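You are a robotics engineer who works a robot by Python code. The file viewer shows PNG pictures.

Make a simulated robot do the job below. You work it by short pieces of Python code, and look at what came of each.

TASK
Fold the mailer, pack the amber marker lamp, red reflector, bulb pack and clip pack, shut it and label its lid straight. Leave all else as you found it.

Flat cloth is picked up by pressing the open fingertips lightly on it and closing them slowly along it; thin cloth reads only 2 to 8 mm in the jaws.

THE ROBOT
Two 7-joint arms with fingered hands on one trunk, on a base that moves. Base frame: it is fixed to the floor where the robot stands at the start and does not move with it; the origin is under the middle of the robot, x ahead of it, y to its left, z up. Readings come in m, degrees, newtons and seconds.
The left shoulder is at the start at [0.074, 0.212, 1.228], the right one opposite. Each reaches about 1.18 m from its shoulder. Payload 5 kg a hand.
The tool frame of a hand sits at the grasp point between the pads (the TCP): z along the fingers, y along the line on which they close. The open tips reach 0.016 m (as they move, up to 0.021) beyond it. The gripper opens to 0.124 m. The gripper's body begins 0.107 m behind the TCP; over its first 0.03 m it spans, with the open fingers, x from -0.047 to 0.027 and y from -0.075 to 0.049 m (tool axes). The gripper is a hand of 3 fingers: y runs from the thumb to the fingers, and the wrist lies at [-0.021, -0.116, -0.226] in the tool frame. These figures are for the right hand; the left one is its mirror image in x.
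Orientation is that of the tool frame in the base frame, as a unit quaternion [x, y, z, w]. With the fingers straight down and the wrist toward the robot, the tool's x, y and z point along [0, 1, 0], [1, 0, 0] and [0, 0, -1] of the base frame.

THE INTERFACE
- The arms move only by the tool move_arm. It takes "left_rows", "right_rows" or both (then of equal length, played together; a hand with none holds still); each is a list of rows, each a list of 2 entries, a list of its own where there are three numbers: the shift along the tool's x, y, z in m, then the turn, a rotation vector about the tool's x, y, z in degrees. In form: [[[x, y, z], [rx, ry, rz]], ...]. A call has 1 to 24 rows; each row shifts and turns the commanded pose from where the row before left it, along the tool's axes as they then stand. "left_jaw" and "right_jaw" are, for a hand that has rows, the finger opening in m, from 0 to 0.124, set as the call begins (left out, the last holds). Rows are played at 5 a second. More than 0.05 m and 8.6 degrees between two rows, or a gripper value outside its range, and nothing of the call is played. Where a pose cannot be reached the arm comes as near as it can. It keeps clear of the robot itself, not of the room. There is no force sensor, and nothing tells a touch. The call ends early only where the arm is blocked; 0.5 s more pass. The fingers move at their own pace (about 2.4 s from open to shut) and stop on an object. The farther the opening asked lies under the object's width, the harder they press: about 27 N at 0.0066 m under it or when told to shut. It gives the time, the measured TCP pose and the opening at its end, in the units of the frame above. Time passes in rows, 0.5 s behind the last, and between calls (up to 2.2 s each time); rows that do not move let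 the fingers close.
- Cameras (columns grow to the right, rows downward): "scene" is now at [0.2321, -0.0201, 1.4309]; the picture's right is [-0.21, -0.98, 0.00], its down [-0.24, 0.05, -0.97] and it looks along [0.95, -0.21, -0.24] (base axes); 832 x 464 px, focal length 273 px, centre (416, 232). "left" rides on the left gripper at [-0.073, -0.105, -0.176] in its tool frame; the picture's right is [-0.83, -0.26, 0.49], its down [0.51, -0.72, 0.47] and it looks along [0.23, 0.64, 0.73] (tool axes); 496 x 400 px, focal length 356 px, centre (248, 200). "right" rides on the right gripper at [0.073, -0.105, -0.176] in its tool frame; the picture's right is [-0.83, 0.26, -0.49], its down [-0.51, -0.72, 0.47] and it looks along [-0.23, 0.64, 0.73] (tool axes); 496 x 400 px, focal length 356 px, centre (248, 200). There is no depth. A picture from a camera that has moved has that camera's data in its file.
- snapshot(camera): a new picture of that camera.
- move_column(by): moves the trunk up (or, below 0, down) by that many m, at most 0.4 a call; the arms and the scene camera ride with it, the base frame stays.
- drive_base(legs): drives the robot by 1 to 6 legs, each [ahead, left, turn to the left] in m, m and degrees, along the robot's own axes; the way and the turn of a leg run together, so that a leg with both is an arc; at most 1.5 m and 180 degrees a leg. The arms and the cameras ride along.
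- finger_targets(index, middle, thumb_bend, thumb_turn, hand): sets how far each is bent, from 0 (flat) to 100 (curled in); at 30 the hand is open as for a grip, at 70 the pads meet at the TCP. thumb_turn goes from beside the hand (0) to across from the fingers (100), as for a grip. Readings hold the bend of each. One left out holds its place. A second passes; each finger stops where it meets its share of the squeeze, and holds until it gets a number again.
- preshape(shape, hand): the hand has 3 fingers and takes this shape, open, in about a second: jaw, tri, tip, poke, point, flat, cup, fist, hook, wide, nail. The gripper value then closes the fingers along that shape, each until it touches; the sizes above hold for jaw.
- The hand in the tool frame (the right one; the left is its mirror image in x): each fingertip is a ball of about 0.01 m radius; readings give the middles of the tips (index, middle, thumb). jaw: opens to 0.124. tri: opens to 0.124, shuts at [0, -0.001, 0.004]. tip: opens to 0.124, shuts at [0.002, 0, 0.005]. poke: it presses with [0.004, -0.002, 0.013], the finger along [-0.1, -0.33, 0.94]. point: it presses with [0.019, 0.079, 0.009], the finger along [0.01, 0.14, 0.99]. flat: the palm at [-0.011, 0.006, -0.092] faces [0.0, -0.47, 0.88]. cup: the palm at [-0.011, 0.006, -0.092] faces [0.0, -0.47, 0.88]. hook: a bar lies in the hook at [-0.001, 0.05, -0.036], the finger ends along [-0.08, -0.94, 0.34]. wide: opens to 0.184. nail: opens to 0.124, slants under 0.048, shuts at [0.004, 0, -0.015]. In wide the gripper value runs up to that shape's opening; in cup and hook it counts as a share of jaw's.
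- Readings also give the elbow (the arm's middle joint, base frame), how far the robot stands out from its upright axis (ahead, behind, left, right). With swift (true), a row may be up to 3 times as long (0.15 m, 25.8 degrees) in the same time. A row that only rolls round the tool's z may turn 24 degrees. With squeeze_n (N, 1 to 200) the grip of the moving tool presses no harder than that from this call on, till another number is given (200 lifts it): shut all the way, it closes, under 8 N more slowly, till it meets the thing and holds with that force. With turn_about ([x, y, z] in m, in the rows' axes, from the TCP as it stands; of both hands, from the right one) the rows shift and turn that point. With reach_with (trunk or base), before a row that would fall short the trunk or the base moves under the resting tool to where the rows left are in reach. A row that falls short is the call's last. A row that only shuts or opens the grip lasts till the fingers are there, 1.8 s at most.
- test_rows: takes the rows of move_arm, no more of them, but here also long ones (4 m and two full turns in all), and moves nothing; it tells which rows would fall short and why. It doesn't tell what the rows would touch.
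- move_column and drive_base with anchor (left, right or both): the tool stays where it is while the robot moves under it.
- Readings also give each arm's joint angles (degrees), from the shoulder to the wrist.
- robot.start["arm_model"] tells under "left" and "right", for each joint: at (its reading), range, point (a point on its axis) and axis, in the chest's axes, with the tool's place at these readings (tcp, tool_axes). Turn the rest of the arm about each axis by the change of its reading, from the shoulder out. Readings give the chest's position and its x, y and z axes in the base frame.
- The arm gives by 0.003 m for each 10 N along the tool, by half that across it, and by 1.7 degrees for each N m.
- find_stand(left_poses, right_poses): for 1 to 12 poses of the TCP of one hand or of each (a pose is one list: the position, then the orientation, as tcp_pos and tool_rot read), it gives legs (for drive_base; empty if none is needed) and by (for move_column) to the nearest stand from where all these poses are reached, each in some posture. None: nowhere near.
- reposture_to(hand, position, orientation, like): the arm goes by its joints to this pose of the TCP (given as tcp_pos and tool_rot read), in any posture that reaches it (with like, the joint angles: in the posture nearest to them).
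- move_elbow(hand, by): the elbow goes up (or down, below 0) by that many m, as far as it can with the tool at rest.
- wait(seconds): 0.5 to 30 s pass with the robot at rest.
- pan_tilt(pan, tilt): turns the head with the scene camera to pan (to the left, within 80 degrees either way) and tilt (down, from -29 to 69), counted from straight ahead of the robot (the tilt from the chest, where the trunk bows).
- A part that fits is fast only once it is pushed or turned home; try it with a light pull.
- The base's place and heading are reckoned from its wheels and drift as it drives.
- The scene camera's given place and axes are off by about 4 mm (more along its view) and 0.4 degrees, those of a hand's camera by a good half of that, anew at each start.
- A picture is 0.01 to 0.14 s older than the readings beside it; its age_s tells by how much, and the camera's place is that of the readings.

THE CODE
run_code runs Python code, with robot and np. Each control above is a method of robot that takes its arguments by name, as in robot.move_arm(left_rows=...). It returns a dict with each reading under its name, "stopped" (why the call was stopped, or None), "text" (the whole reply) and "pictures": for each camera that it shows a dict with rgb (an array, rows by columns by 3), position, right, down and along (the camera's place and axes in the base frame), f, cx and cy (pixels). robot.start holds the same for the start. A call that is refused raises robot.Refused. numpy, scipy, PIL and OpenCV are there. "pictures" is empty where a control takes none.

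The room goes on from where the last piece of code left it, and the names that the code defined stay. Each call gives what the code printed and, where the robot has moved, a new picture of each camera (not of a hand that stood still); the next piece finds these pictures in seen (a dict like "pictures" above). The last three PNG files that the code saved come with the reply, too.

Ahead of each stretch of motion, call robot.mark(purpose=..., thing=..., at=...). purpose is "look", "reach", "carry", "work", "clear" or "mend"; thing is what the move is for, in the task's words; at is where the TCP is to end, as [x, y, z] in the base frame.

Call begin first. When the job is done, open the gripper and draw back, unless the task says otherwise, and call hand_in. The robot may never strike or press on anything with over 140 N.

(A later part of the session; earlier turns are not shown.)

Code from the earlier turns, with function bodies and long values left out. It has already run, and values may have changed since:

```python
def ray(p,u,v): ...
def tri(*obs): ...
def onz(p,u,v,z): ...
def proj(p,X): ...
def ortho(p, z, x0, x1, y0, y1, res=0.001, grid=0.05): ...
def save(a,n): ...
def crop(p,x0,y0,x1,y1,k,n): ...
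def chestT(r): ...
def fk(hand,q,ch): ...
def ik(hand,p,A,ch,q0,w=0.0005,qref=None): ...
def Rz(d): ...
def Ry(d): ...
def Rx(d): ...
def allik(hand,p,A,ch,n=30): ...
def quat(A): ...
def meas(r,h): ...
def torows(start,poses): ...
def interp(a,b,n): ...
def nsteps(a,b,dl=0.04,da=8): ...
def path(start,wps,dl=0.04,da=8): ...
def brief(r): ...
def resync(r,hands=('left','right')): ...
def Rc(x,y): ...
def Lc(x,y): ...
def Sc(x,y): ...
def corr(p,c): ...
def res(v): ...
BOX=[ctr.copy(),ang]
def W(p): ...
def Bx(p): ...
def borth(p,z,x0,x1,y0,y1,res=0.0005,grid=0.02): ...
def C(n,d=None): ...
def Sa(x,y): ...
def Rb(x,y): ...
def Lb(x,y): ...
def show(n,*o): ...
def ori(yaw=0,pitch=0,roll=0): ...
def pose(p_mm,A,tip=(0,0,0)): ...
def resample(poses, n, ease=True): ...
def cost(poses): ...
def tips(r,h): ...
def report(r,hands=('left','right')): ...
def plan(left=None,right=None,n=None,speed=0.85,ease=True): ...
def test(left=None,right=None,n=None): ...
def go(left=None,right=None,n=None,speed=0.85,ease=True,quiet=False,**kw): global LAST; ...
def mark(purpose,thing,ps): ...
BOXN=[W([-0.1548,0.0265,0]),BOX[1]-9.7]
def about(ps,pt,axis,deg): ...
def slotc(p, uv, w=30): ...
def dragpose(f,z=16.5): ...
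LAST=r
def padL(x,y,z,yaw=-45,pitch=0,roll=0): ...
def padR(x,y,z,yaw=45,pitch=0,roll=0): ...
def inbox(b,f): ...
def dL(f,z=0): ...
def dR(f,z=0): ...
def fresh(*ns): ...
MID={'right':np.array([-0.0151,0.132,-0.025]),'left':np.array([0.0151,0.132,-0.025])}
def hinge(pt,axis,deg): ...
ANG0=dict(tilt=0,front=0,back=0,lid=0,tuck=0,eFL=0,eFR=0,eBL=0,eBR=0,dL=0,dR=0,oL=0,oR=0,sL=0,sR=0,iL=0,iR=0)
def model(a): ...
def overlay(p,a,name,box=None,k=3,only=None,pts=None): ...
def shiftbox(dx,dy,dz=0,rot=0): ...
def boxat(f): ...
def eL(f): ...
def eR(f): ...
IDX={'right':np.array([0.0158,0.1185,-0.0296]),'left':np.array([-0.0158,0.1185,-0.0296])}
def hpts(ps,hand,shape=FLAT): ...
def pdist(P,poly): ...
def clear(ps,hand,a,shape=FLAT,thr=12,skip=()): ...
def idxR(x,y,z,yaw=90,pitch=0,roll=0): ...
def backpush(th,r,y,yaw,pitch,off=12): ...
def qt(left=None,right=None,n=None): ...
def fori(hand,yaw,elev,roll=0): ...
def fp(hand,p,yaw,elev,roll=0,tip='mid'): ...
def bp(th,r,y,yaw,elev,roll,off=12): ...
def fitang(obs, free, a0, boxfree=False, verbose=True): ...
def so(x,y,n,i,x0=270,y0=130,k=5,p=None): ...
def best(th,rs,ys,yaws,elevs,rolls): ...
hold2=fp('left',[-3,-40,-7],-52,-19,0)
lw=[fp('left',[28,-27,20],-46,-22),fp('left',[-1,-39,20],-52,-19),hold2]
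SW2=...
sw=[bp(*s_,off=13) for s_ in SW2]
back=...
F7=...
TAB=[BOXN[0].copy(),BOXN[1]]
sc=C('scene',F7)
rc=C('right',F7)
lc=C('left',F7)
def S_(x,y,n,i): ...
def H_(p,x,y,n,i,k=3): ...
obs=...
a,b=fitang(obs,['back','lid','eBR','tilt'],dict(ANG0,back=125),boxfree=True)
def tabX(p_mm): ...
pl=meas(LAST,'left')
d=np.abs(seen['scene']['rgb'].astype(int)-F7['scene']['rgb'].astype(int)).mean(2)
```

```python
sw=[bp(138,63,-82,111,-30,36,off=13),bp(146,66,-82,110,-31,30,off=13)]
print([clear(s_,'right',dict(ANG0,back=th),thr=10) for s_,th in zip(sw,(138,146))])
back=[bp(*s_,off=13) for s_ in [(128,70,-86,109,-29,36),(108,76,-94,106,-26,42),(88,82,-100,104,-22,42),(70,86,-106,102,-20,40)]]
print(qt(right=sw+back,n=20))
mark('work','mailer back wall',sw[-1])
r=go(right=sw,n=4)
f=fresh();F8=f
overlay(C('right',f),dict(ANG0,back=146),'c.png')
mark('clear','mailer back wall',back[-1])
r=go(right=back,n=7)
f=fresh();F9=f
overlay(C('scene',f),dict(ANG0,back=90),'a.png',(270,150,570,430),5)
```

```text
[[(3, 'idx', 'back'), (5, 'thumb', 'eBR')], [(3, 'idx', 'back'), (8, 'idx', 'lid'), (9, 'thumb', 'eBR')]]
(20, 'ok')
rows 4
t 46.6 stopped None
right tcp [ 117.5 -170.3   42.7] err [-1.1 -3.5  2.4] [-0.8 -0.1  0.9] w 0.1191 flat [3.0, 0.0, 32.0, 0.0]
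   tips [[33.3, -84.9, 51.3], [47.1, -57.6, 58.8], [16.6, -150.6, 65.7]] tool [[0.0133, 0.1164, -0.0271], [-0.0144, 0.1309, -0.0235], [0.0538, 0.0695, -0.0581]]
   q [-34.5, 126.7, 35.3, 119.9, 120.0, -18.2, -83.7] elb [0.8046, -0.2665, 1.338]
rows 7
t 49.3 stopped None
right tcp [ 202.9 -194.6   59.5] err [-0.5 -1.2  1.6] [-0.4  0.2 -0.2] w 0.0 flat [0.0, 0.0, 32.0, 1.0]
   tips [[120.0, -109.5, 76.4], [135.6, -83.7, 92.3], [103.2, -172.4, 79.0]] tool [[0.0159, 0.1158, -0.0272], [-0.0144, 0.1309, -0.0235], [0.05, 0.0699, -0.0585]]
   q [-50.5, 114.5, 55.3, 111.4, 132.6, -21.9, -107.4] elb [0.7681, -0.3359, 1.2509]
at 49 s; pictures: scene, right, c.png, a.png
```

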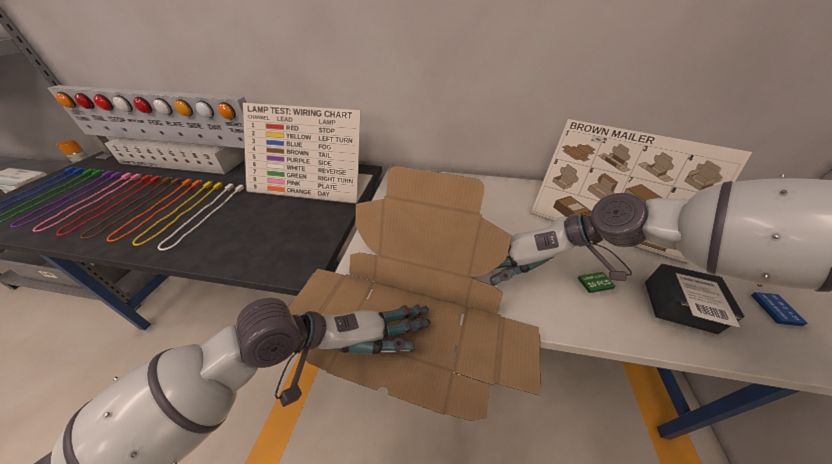

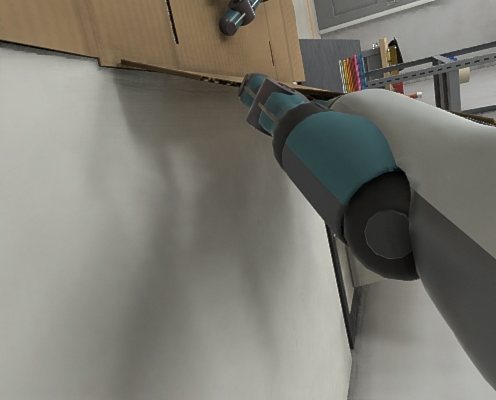

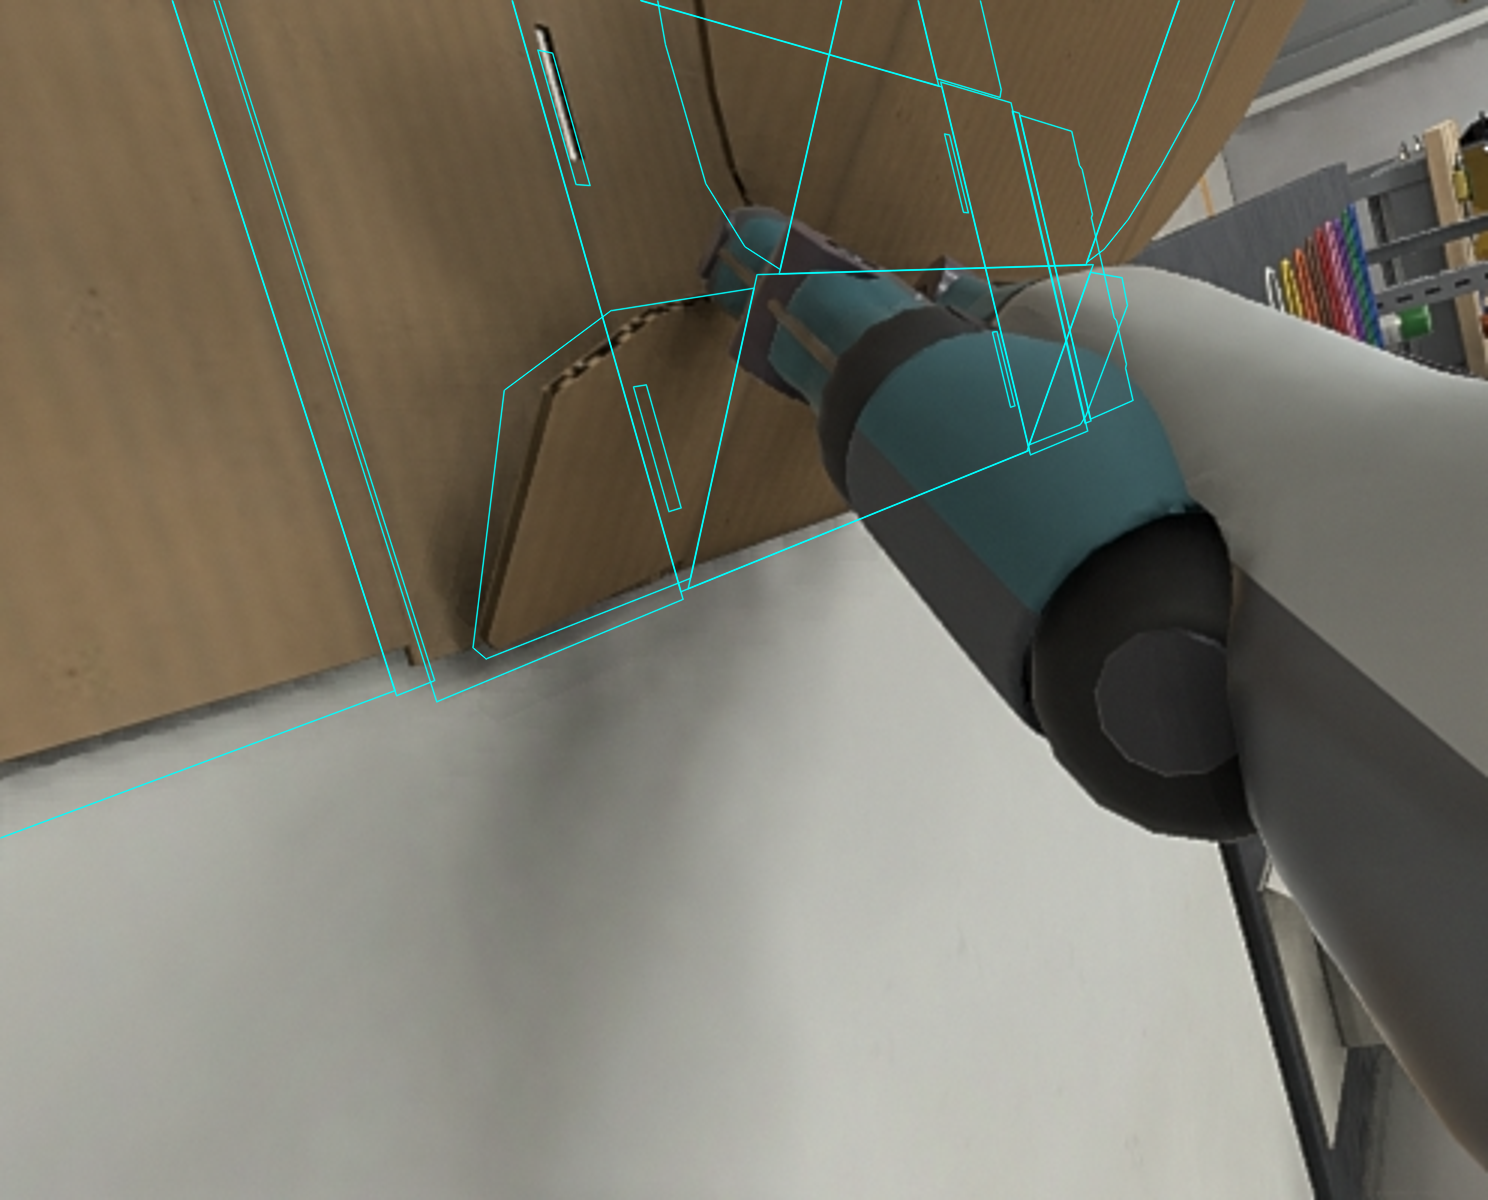

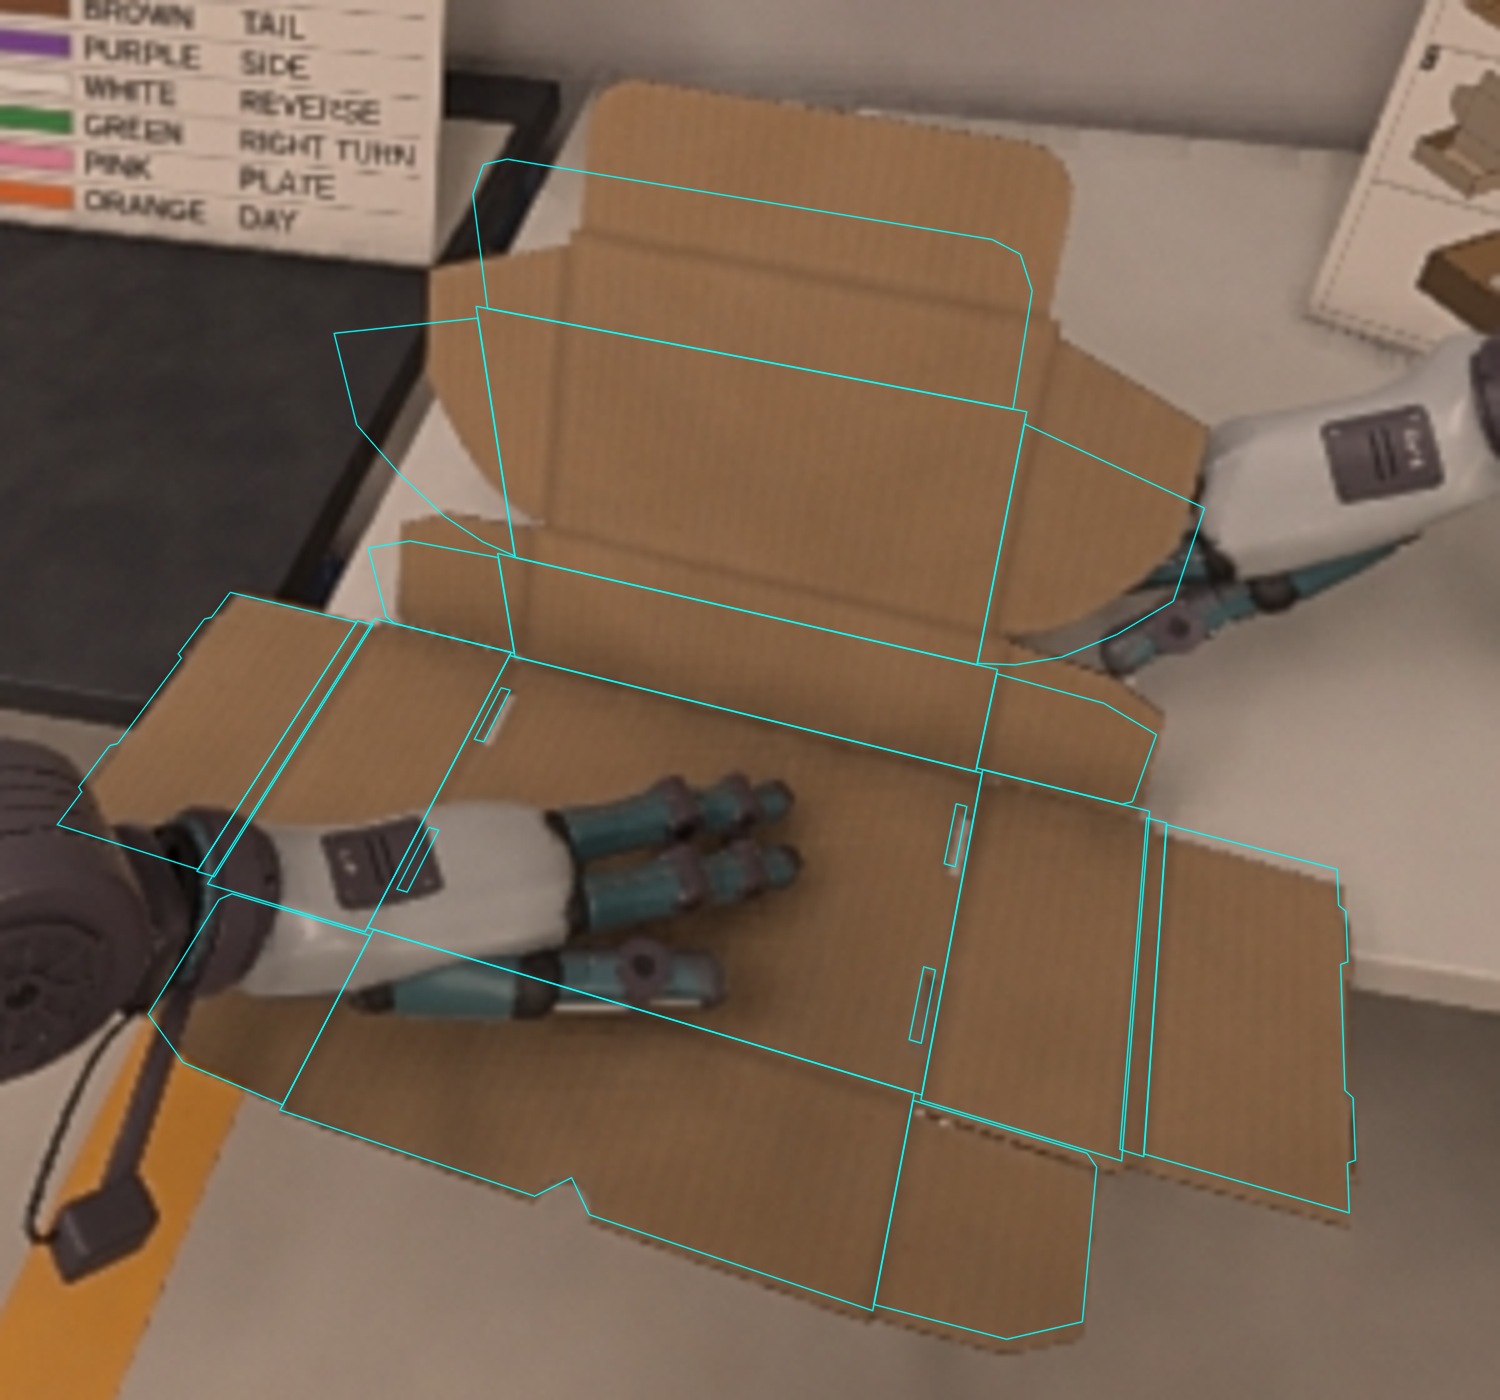

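```python
sc=C('scene',F9)
def S_(x,y,n,i): return so(x,y,n,i,270,150,5,sc)
obs=[S_(870,1323,'front',5),S_(1083,1338,'eFR',3),S_(1349,1226,'iR',1),S_(1343,884,'iR',10),S_(232,594,'iL',10),
S_(572,232,'lid',1),S_(1060,321,'lid',2),S_(431,268,'dL',5),S_(1163,716,'eBR',3),S_(403,524,'eBL',3),S_(1003,638,'lid',3),S_(546,524,'lid',0)]
a,b=fitang(obs,['back','lid'],dict(ANG0,back=72),boxfree=True)
BOX[:]=b;ANG=a
print(clear(meas(LAST,'right'),'right',a,thr=20))
rc=C('right',F8)
fitang([H_(rc,548,390,'eBR',3),H_(rc,650,315,'eBR',4),H_(rc,485,645,'eBR',2)],['back'],dict(ANG0,back=140))
print('centre in table frame',tabX([0,0,0]).round(0),'rot',BOX[1]-TAB[1])
crop(F9['right'],100,20,496,160,4,'c.png');overlay(C('scene',F8),dict(ANG0,back=139),'a.png',(270,200,570,440),5)
```

```text
{'back': np.float64(69.6), 'lid': np.float64(-2.2), 'dx': np.float64(-2.3), 'dy': np.float64(-3.0), 'rot': np.float64(-0.9)} res [ 0.3  0.1 -0.   0.1  1.1  1.3  0.8  0.1  1.3 -0.7 -0.5 -1.  -0.1 -0.6 -0.8 -0.8  0.7 -0.6 -1.2  0.1 -1.9 -1.   0.1  0.5]
[(-1, 'thumb', 'eBR'), (4, 'idx', 'dR'), (4, 'idx', 'lid'), (7, 'idx', 'back'), (8, 'palmB', 'dR'), (13, 'mid', 'lid'), (13, 'palmA', 'dR'), (14, 'idx', 'eBR'), (15, 'mid', 'dR'), (15, 'thumb', 'dR')]
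{'back': np.float64(133.1)} res [ -4.8   2.2   1.9   2.3 -10.3  -4.3]
centre in table frame [-31.  -5.   0.] rot -7.223299789732822
at 49 s; pictures: c.png, a.png
```

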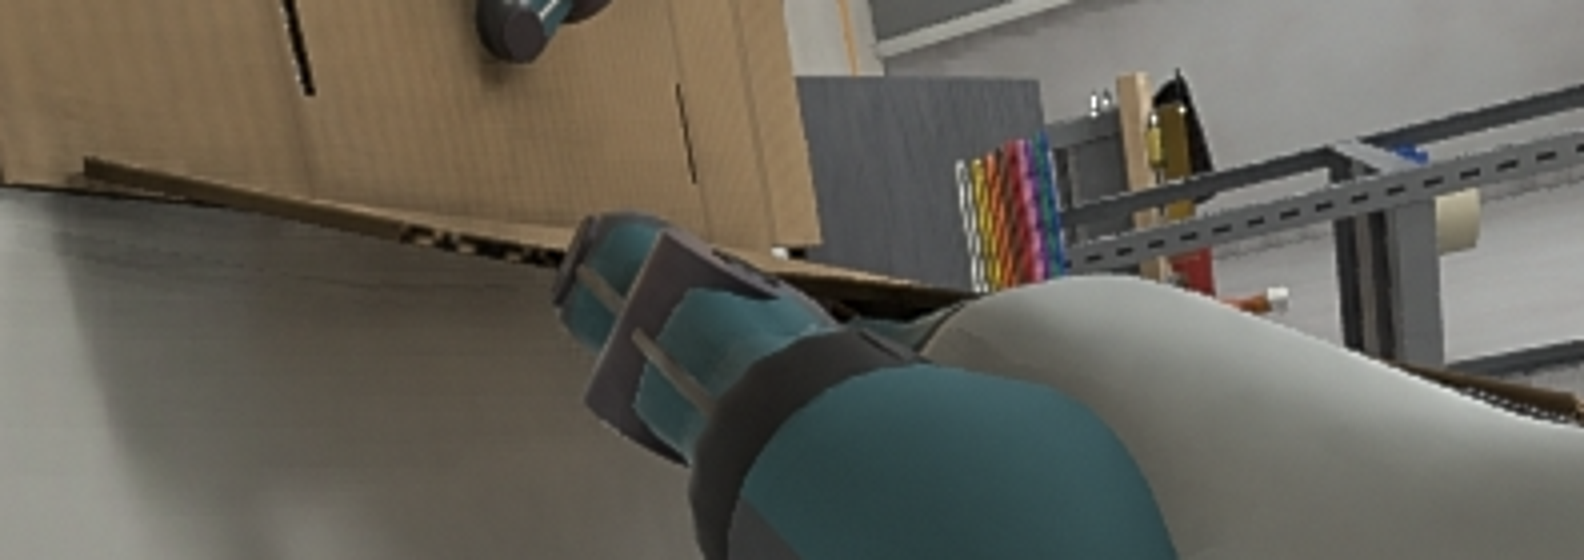

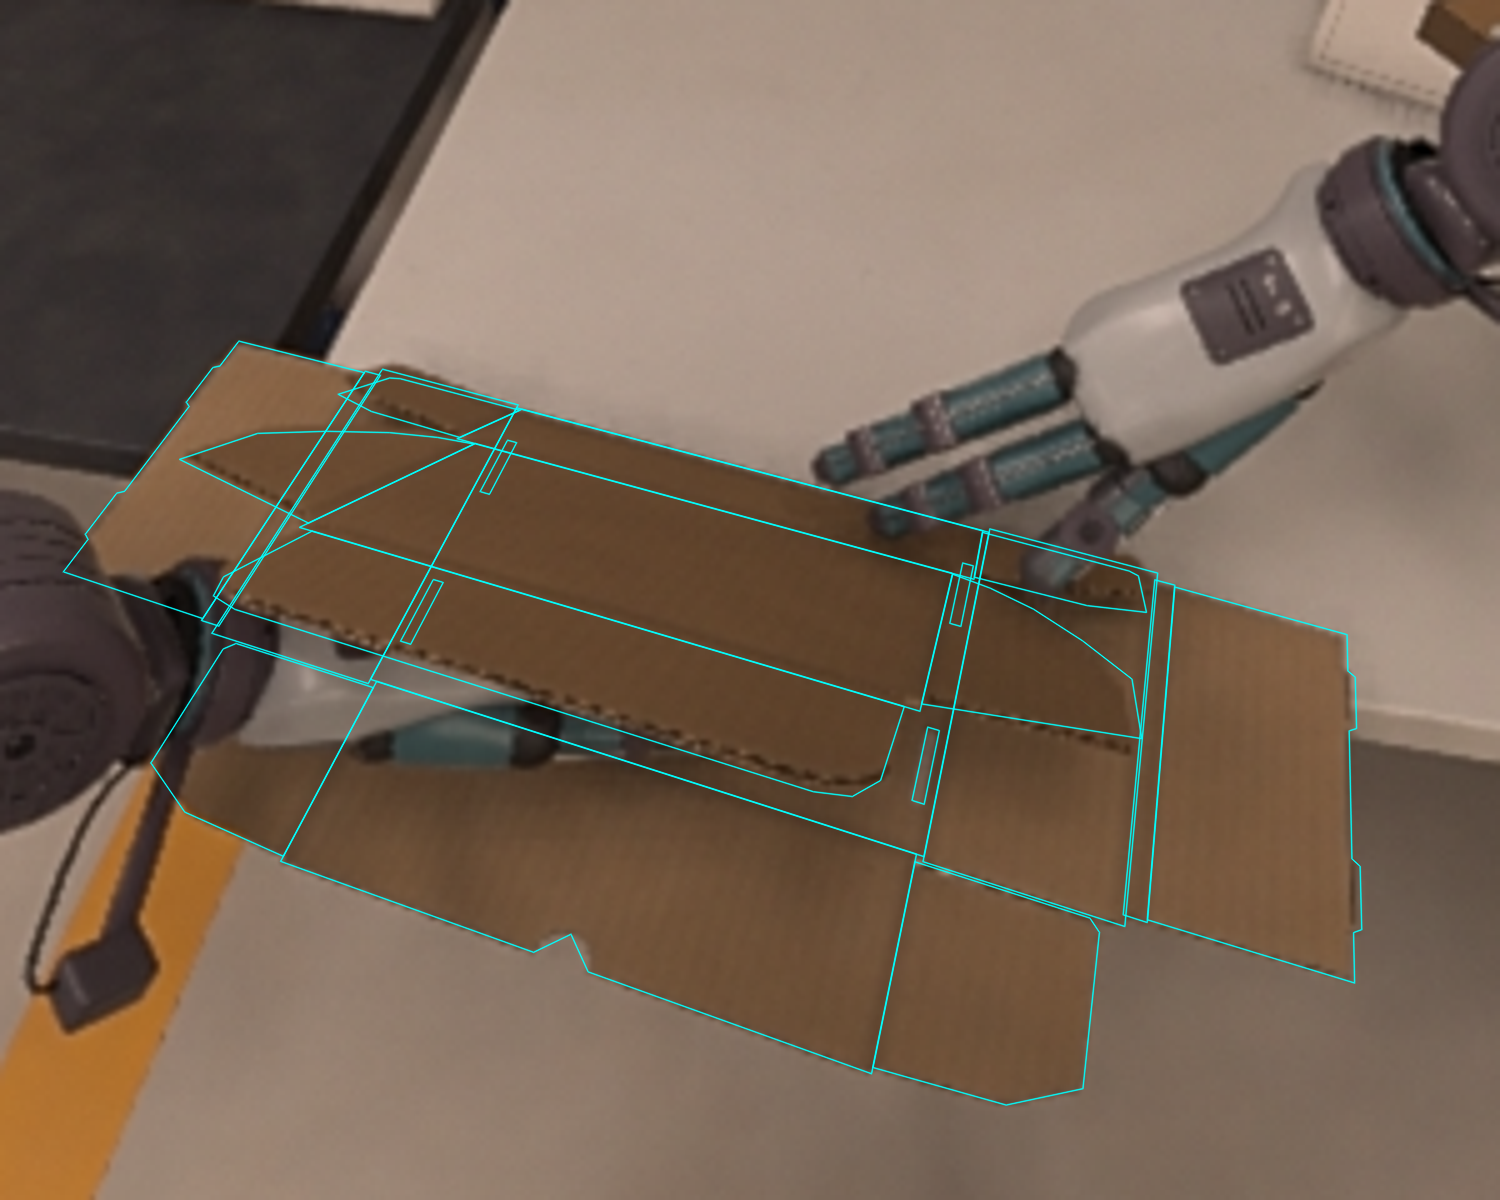

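```python
sc=C('scene',F9)
a2,_=fitang([S_(1207,428,'dR',5),S_(1188,515,'dR',4),S_(431,268,'dL',5),S_(428,368,'dL',4),S_(625,80,'tuck',3),S_(1035,145,'tuck',4)],['dR','dL','tuck'],ANG)
overlay(sc,a2,'a.png',(330,150,540,330),7)
ANG=a2
```

```text
{'dR': np.float64(-7.1), 'dL': np.float64(-2.7), 'tuck': np.float64(9.2)} res [ 1.3 -3.1 -0.8  2.3 -0.1 -1.1 -0.4 -0.  -0.9 -0.6  0.5 -0.5]
at 49 s; pictures: a.png
```

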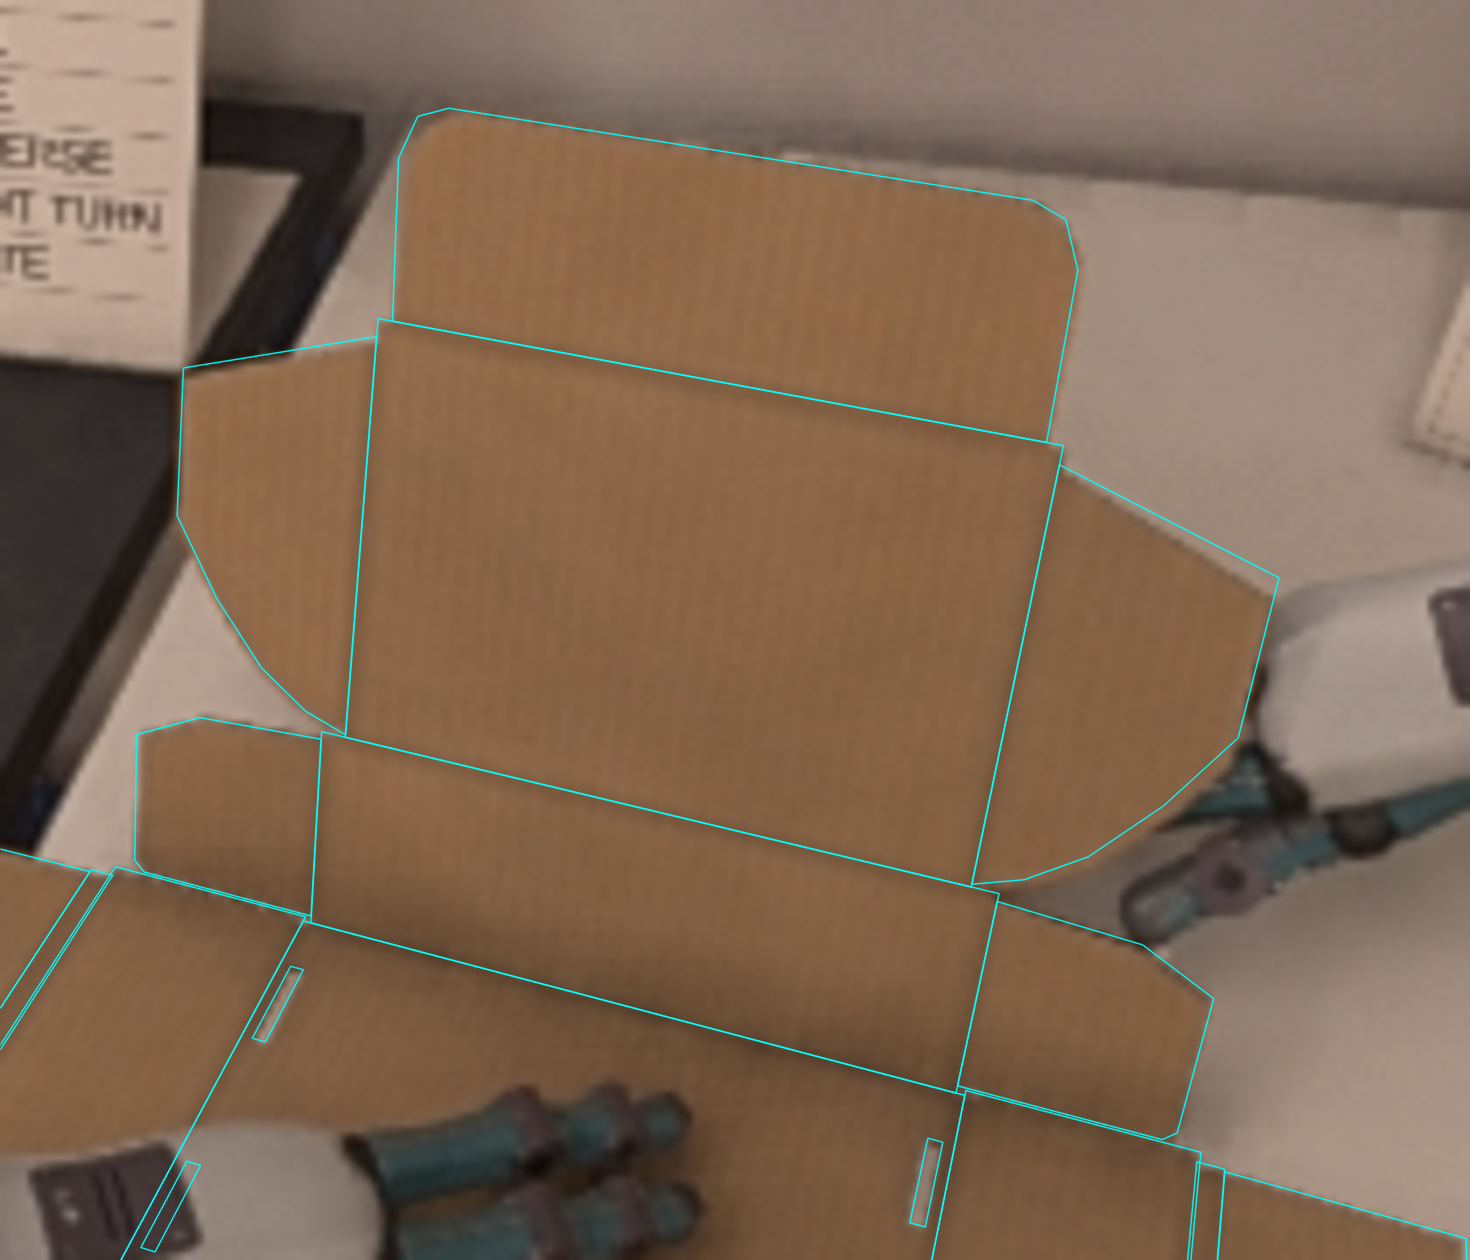

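```python
def two(hand,A,target,normal,off=13):
    # pose with the mean of both fingertips at target (box mm), shifted along normal until the leading tip is off mm from the plane
    Rb=Rz(-BOX[1])@A;m=Rb@MID[hand]*1000;i=Rb@IDX[hand]*1000;c=(m+i)/2
    d=min((m-c)@normal,(i-c)@normal)
    return pose(np.asarray(target)+normal*(off-d),A,(MID[hand]+IDX[hand])/2)
def earpose(hand,wall,th,phi,yaw,elev,roll=0,e=48,h=40,off=13):
    sx=1 if wall=='B' else -1;sy=-1 if hand=='right' else 1
    t,p=np.radians(th),np.radians(phi)
    u=np.array([sx*np.cos(t),0,np.sin(t)]);n=np.array([-sx*np.sin(t),0,np.cos(t)]);o=np.array([0,sy,0.])
    ed=np.cos(p)*o+np.sin(p)*n;m=-(np.cos(p)*n-np.sin(p)*o)
    return two(hand,fori(hand,yaw,elev,roll),np.array([sx*77,sy*119,0])+h*u+e*ed,m,off)
e0=earpose('right','B',60,-8,108,-22,15,e=46,h=44)
mid_=bp(52,75,-135,105,-21,30)
print(clear(e0,'right',dict(ANG0,back=62),thr=15),qt(right=[mid_,e0]))
mark('reach','mailer back ear',e0)
r=go(right=[mid_,e0],n=5)
f=fresh();F10=f;sc=C('scene',f)
overlay(sc,dict(ANG0,back=69.6,lid=-2),'a.png',(270,150,570,430),5)
```

```text
[(12, 'idx', 'eBR'), (13, 'idx', 'table')] (5, 'ok')
rows 5
t 50.8 stopped None
right tcp [ 182.  -269.1  -15.2] err [-0.7  0.1 -0.8] [ 0.  -0.1 -0.1] w 0.0 flat [0.0, 0.0, 70.0, 0.0]
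   tips [[113.8, -175.9, 17.7], [135.0, -149.8, 22.9], [95.2, -238.3, 34.2]] tool [[0.0159, 0.1158, -0.0272], [-0.0144, 0.1309, -0.0235], [0.0529, 0.069, -0.0579]]
   q [-53.3, 114.6, 52.3, 102.4, 139.6, -38.3, -101.7] elb [0.7692, -0.3332, 1.242]
at 51 s; pictures: scene, right, left, a.png
```

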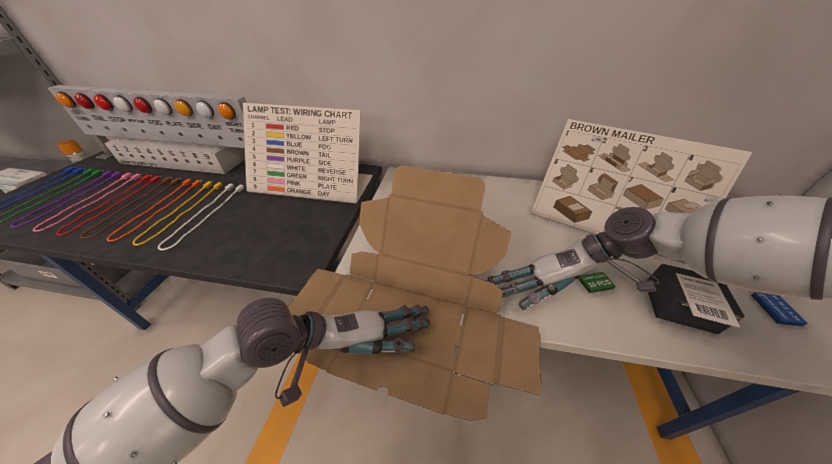

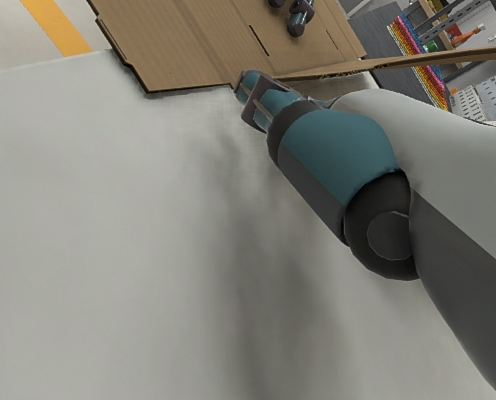

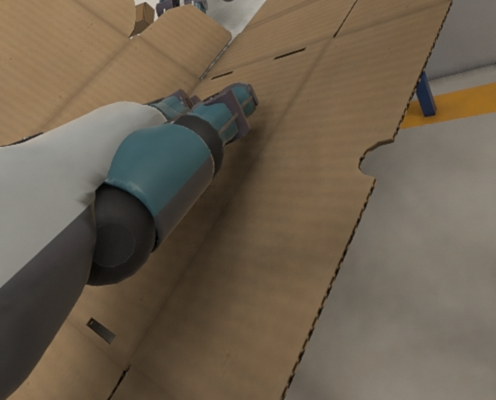

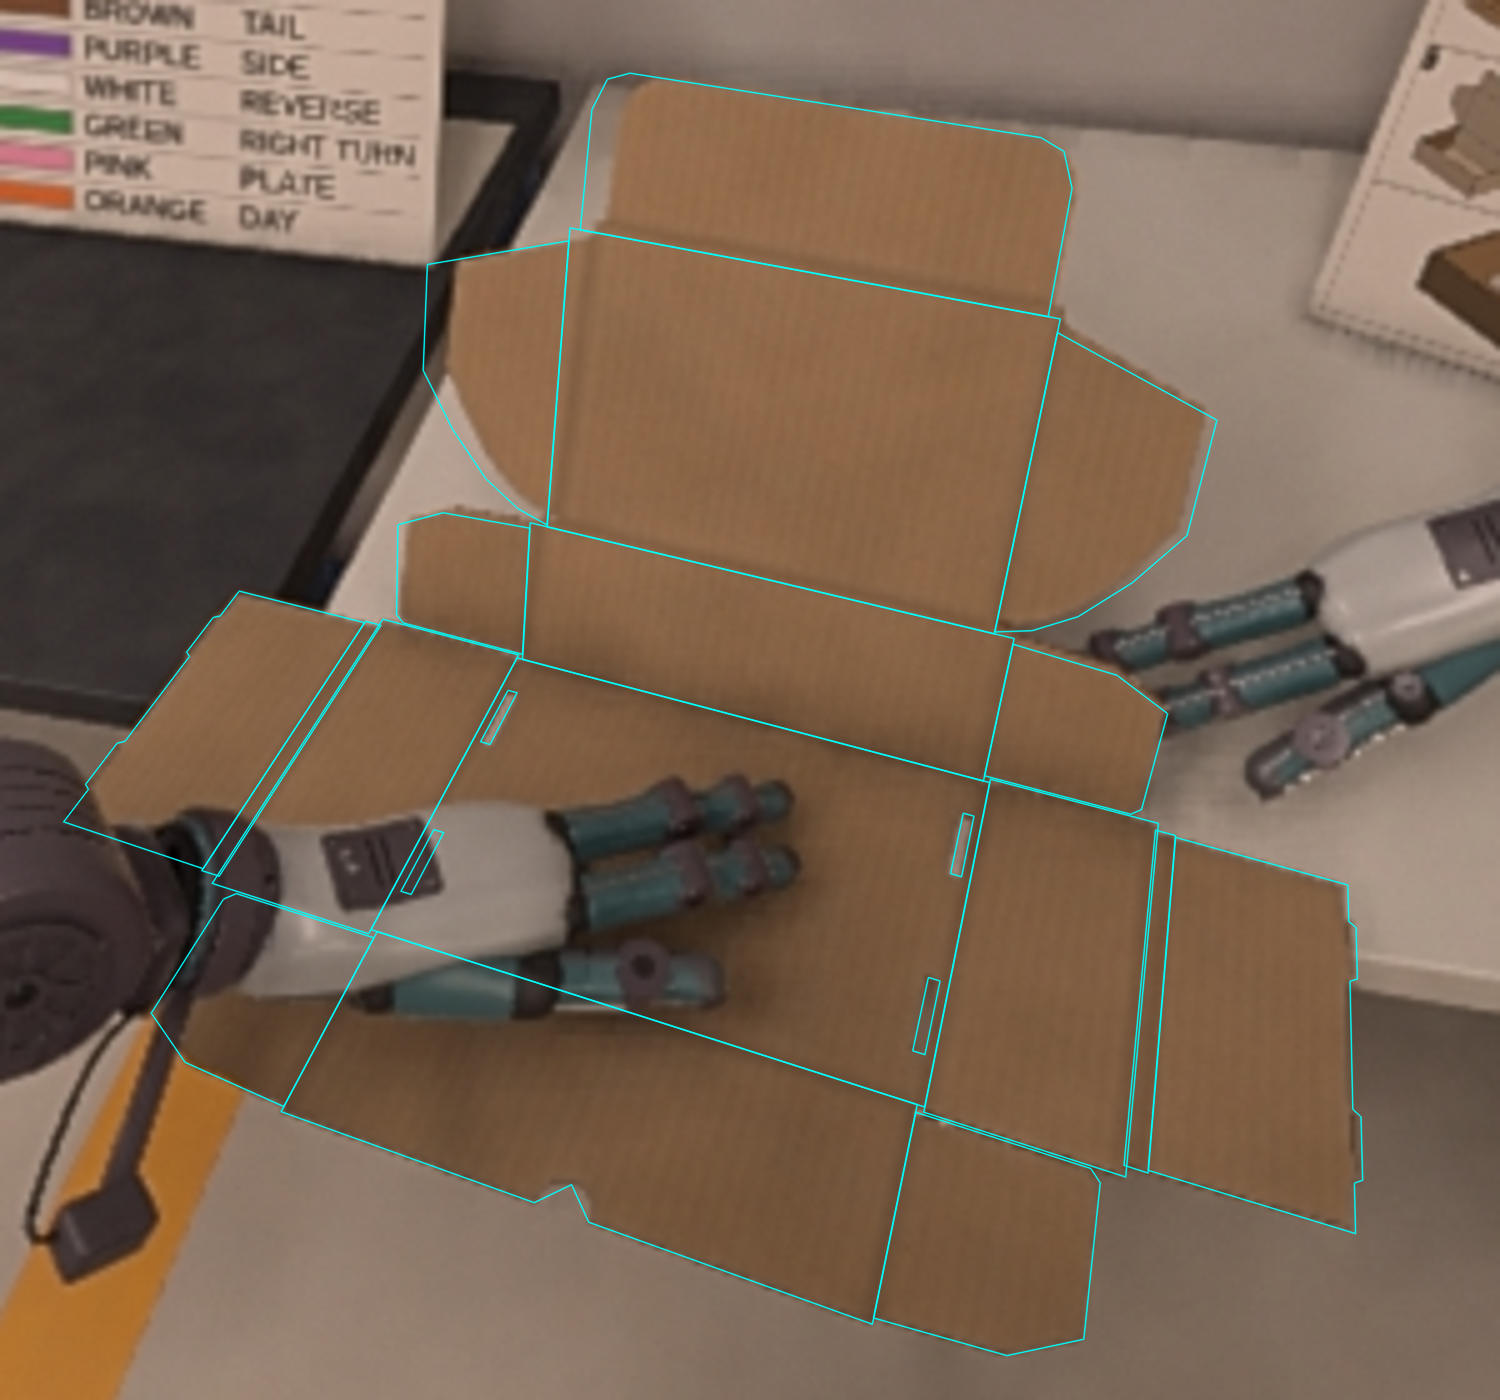

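```python
a,_=fitang([S_(596,221,'lid',1),S_(1064,308,'lid',2),S_(457,263,'dL',5),S_(1163,705,'eBR',3),S_(410,519,'eBL',3),S_(1205,410,'dR',5),S_(556,518,'lid',0),S_(1000,626,'lid',3)],['back','lid'],dict(ANG0,back=65))
ANG=a
```

```text
{'back': np.float64(61.4), 'lid': np.float64(-1.6)} res [-0.2 -0.4 -0.2 -0.7 -0.6 -1.5  0.7 -0.2 -0.8 -0.1  1.5 -1.4 -0.1  0.1 -0.8 -0.6]
at 51 s; pictures: none, as the robot has not moved
```

```python
EP=[(66,10,108,-22,12),(68,35,104,-22,6),(67,60,98,-22,0),(64,85,92,-22,0),(61,106,88,-22,0)]
ep=[earpose('right','B',th,ph,yw,el,ro,e=46,h=40) for th,ph,yw,el,ro in EP]
for p_,(th,ph,*_) in zip(ep,EP): print(ph,clear(p_,'right',dict(ANG0,back=th,eBR=ph),thr=12))
out=earpose('right','B',62,55,85,-20,0,e=56,h=42,off=30)
print(qt(right=ep+[out],n=14))
mark('work','mailer back ear',ep[-1])
r=go(right=ep,n=8)
f=fresh('scene','left');F11=f
overlay(C('scene',f),dict(ANG0,back=61,eBR=106),'a.png',(380,220,560,400),7)
r=go(right=[out],n=3)
f=fresh();F12=f
overlay(C('scene',f),dict(ANG0,back=61,eBR=64),'b.png',(380,220,560,400),7)
overlay(C('left',f),dict(ANG0,back=61,eBR=64),'c.png',(80,0,380,130),5)
```

```text
10 [(3, 'idx', 'eBR')]
35 [(3, 'idx', 'eBR'), (10, 'mid', 'eBR')]
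60 [(3, 'mid', 'eBR'), (5, 'idx', 'eBR')]
85 [(3, 'mid', 'eBR')]
106 [(3, 'mid', 'eBR')]
(14, 'ok')
rows 8
t 52.9 stopped None
right tcp [  48.4 -251.8   18.4] err [ 0.1 -1.6 -0.6] [ 0.1 -0.3  0.3] w 0.0 flat [0.0, 1.0, 70.0, 0.0]
   tips [[37.3, -136.5, 61.3], [68.5, -124.9, 54.6], [-0.5, -187.1, 82.3]] tool [[0.0156, 0.1186, -0.0308], [-0.0151, 0.1306, -0.0227], [0.0512, 0.069, -0.0573]]
   q [-30.8, 111.1, 27.2, 125.7, 115.4, -18.4, -47.3] elb [0.7299, -0.3689, 1.2967]
rows 3
t 54.0 stopped None
right tcp [  62.1 -299.9    5.7] err [-1.2 -1.3  0.9] [-0.2  0.1 -0. ] w 0.0 flat [0.0, 0.0, 70.0, 0.0]
   tips [[56.3, -186.1, 53.2], [87.6, -174.8, 47.8], [16.3, -235.7, 72.4]] tool [[0.0156, 0.1186, -0.0308], [-0.0146, 0.1316, -0.0234], [0.0512, 0.069, -0.0573]]
   q [-33.3, 101.6, 30.2, 122.6, 120.1, -23.5, -57.3] elb [0.6831, -0.4097, 1.2551]
at 54 s; pictures: scene, right, a.png, b.png, c.png
```

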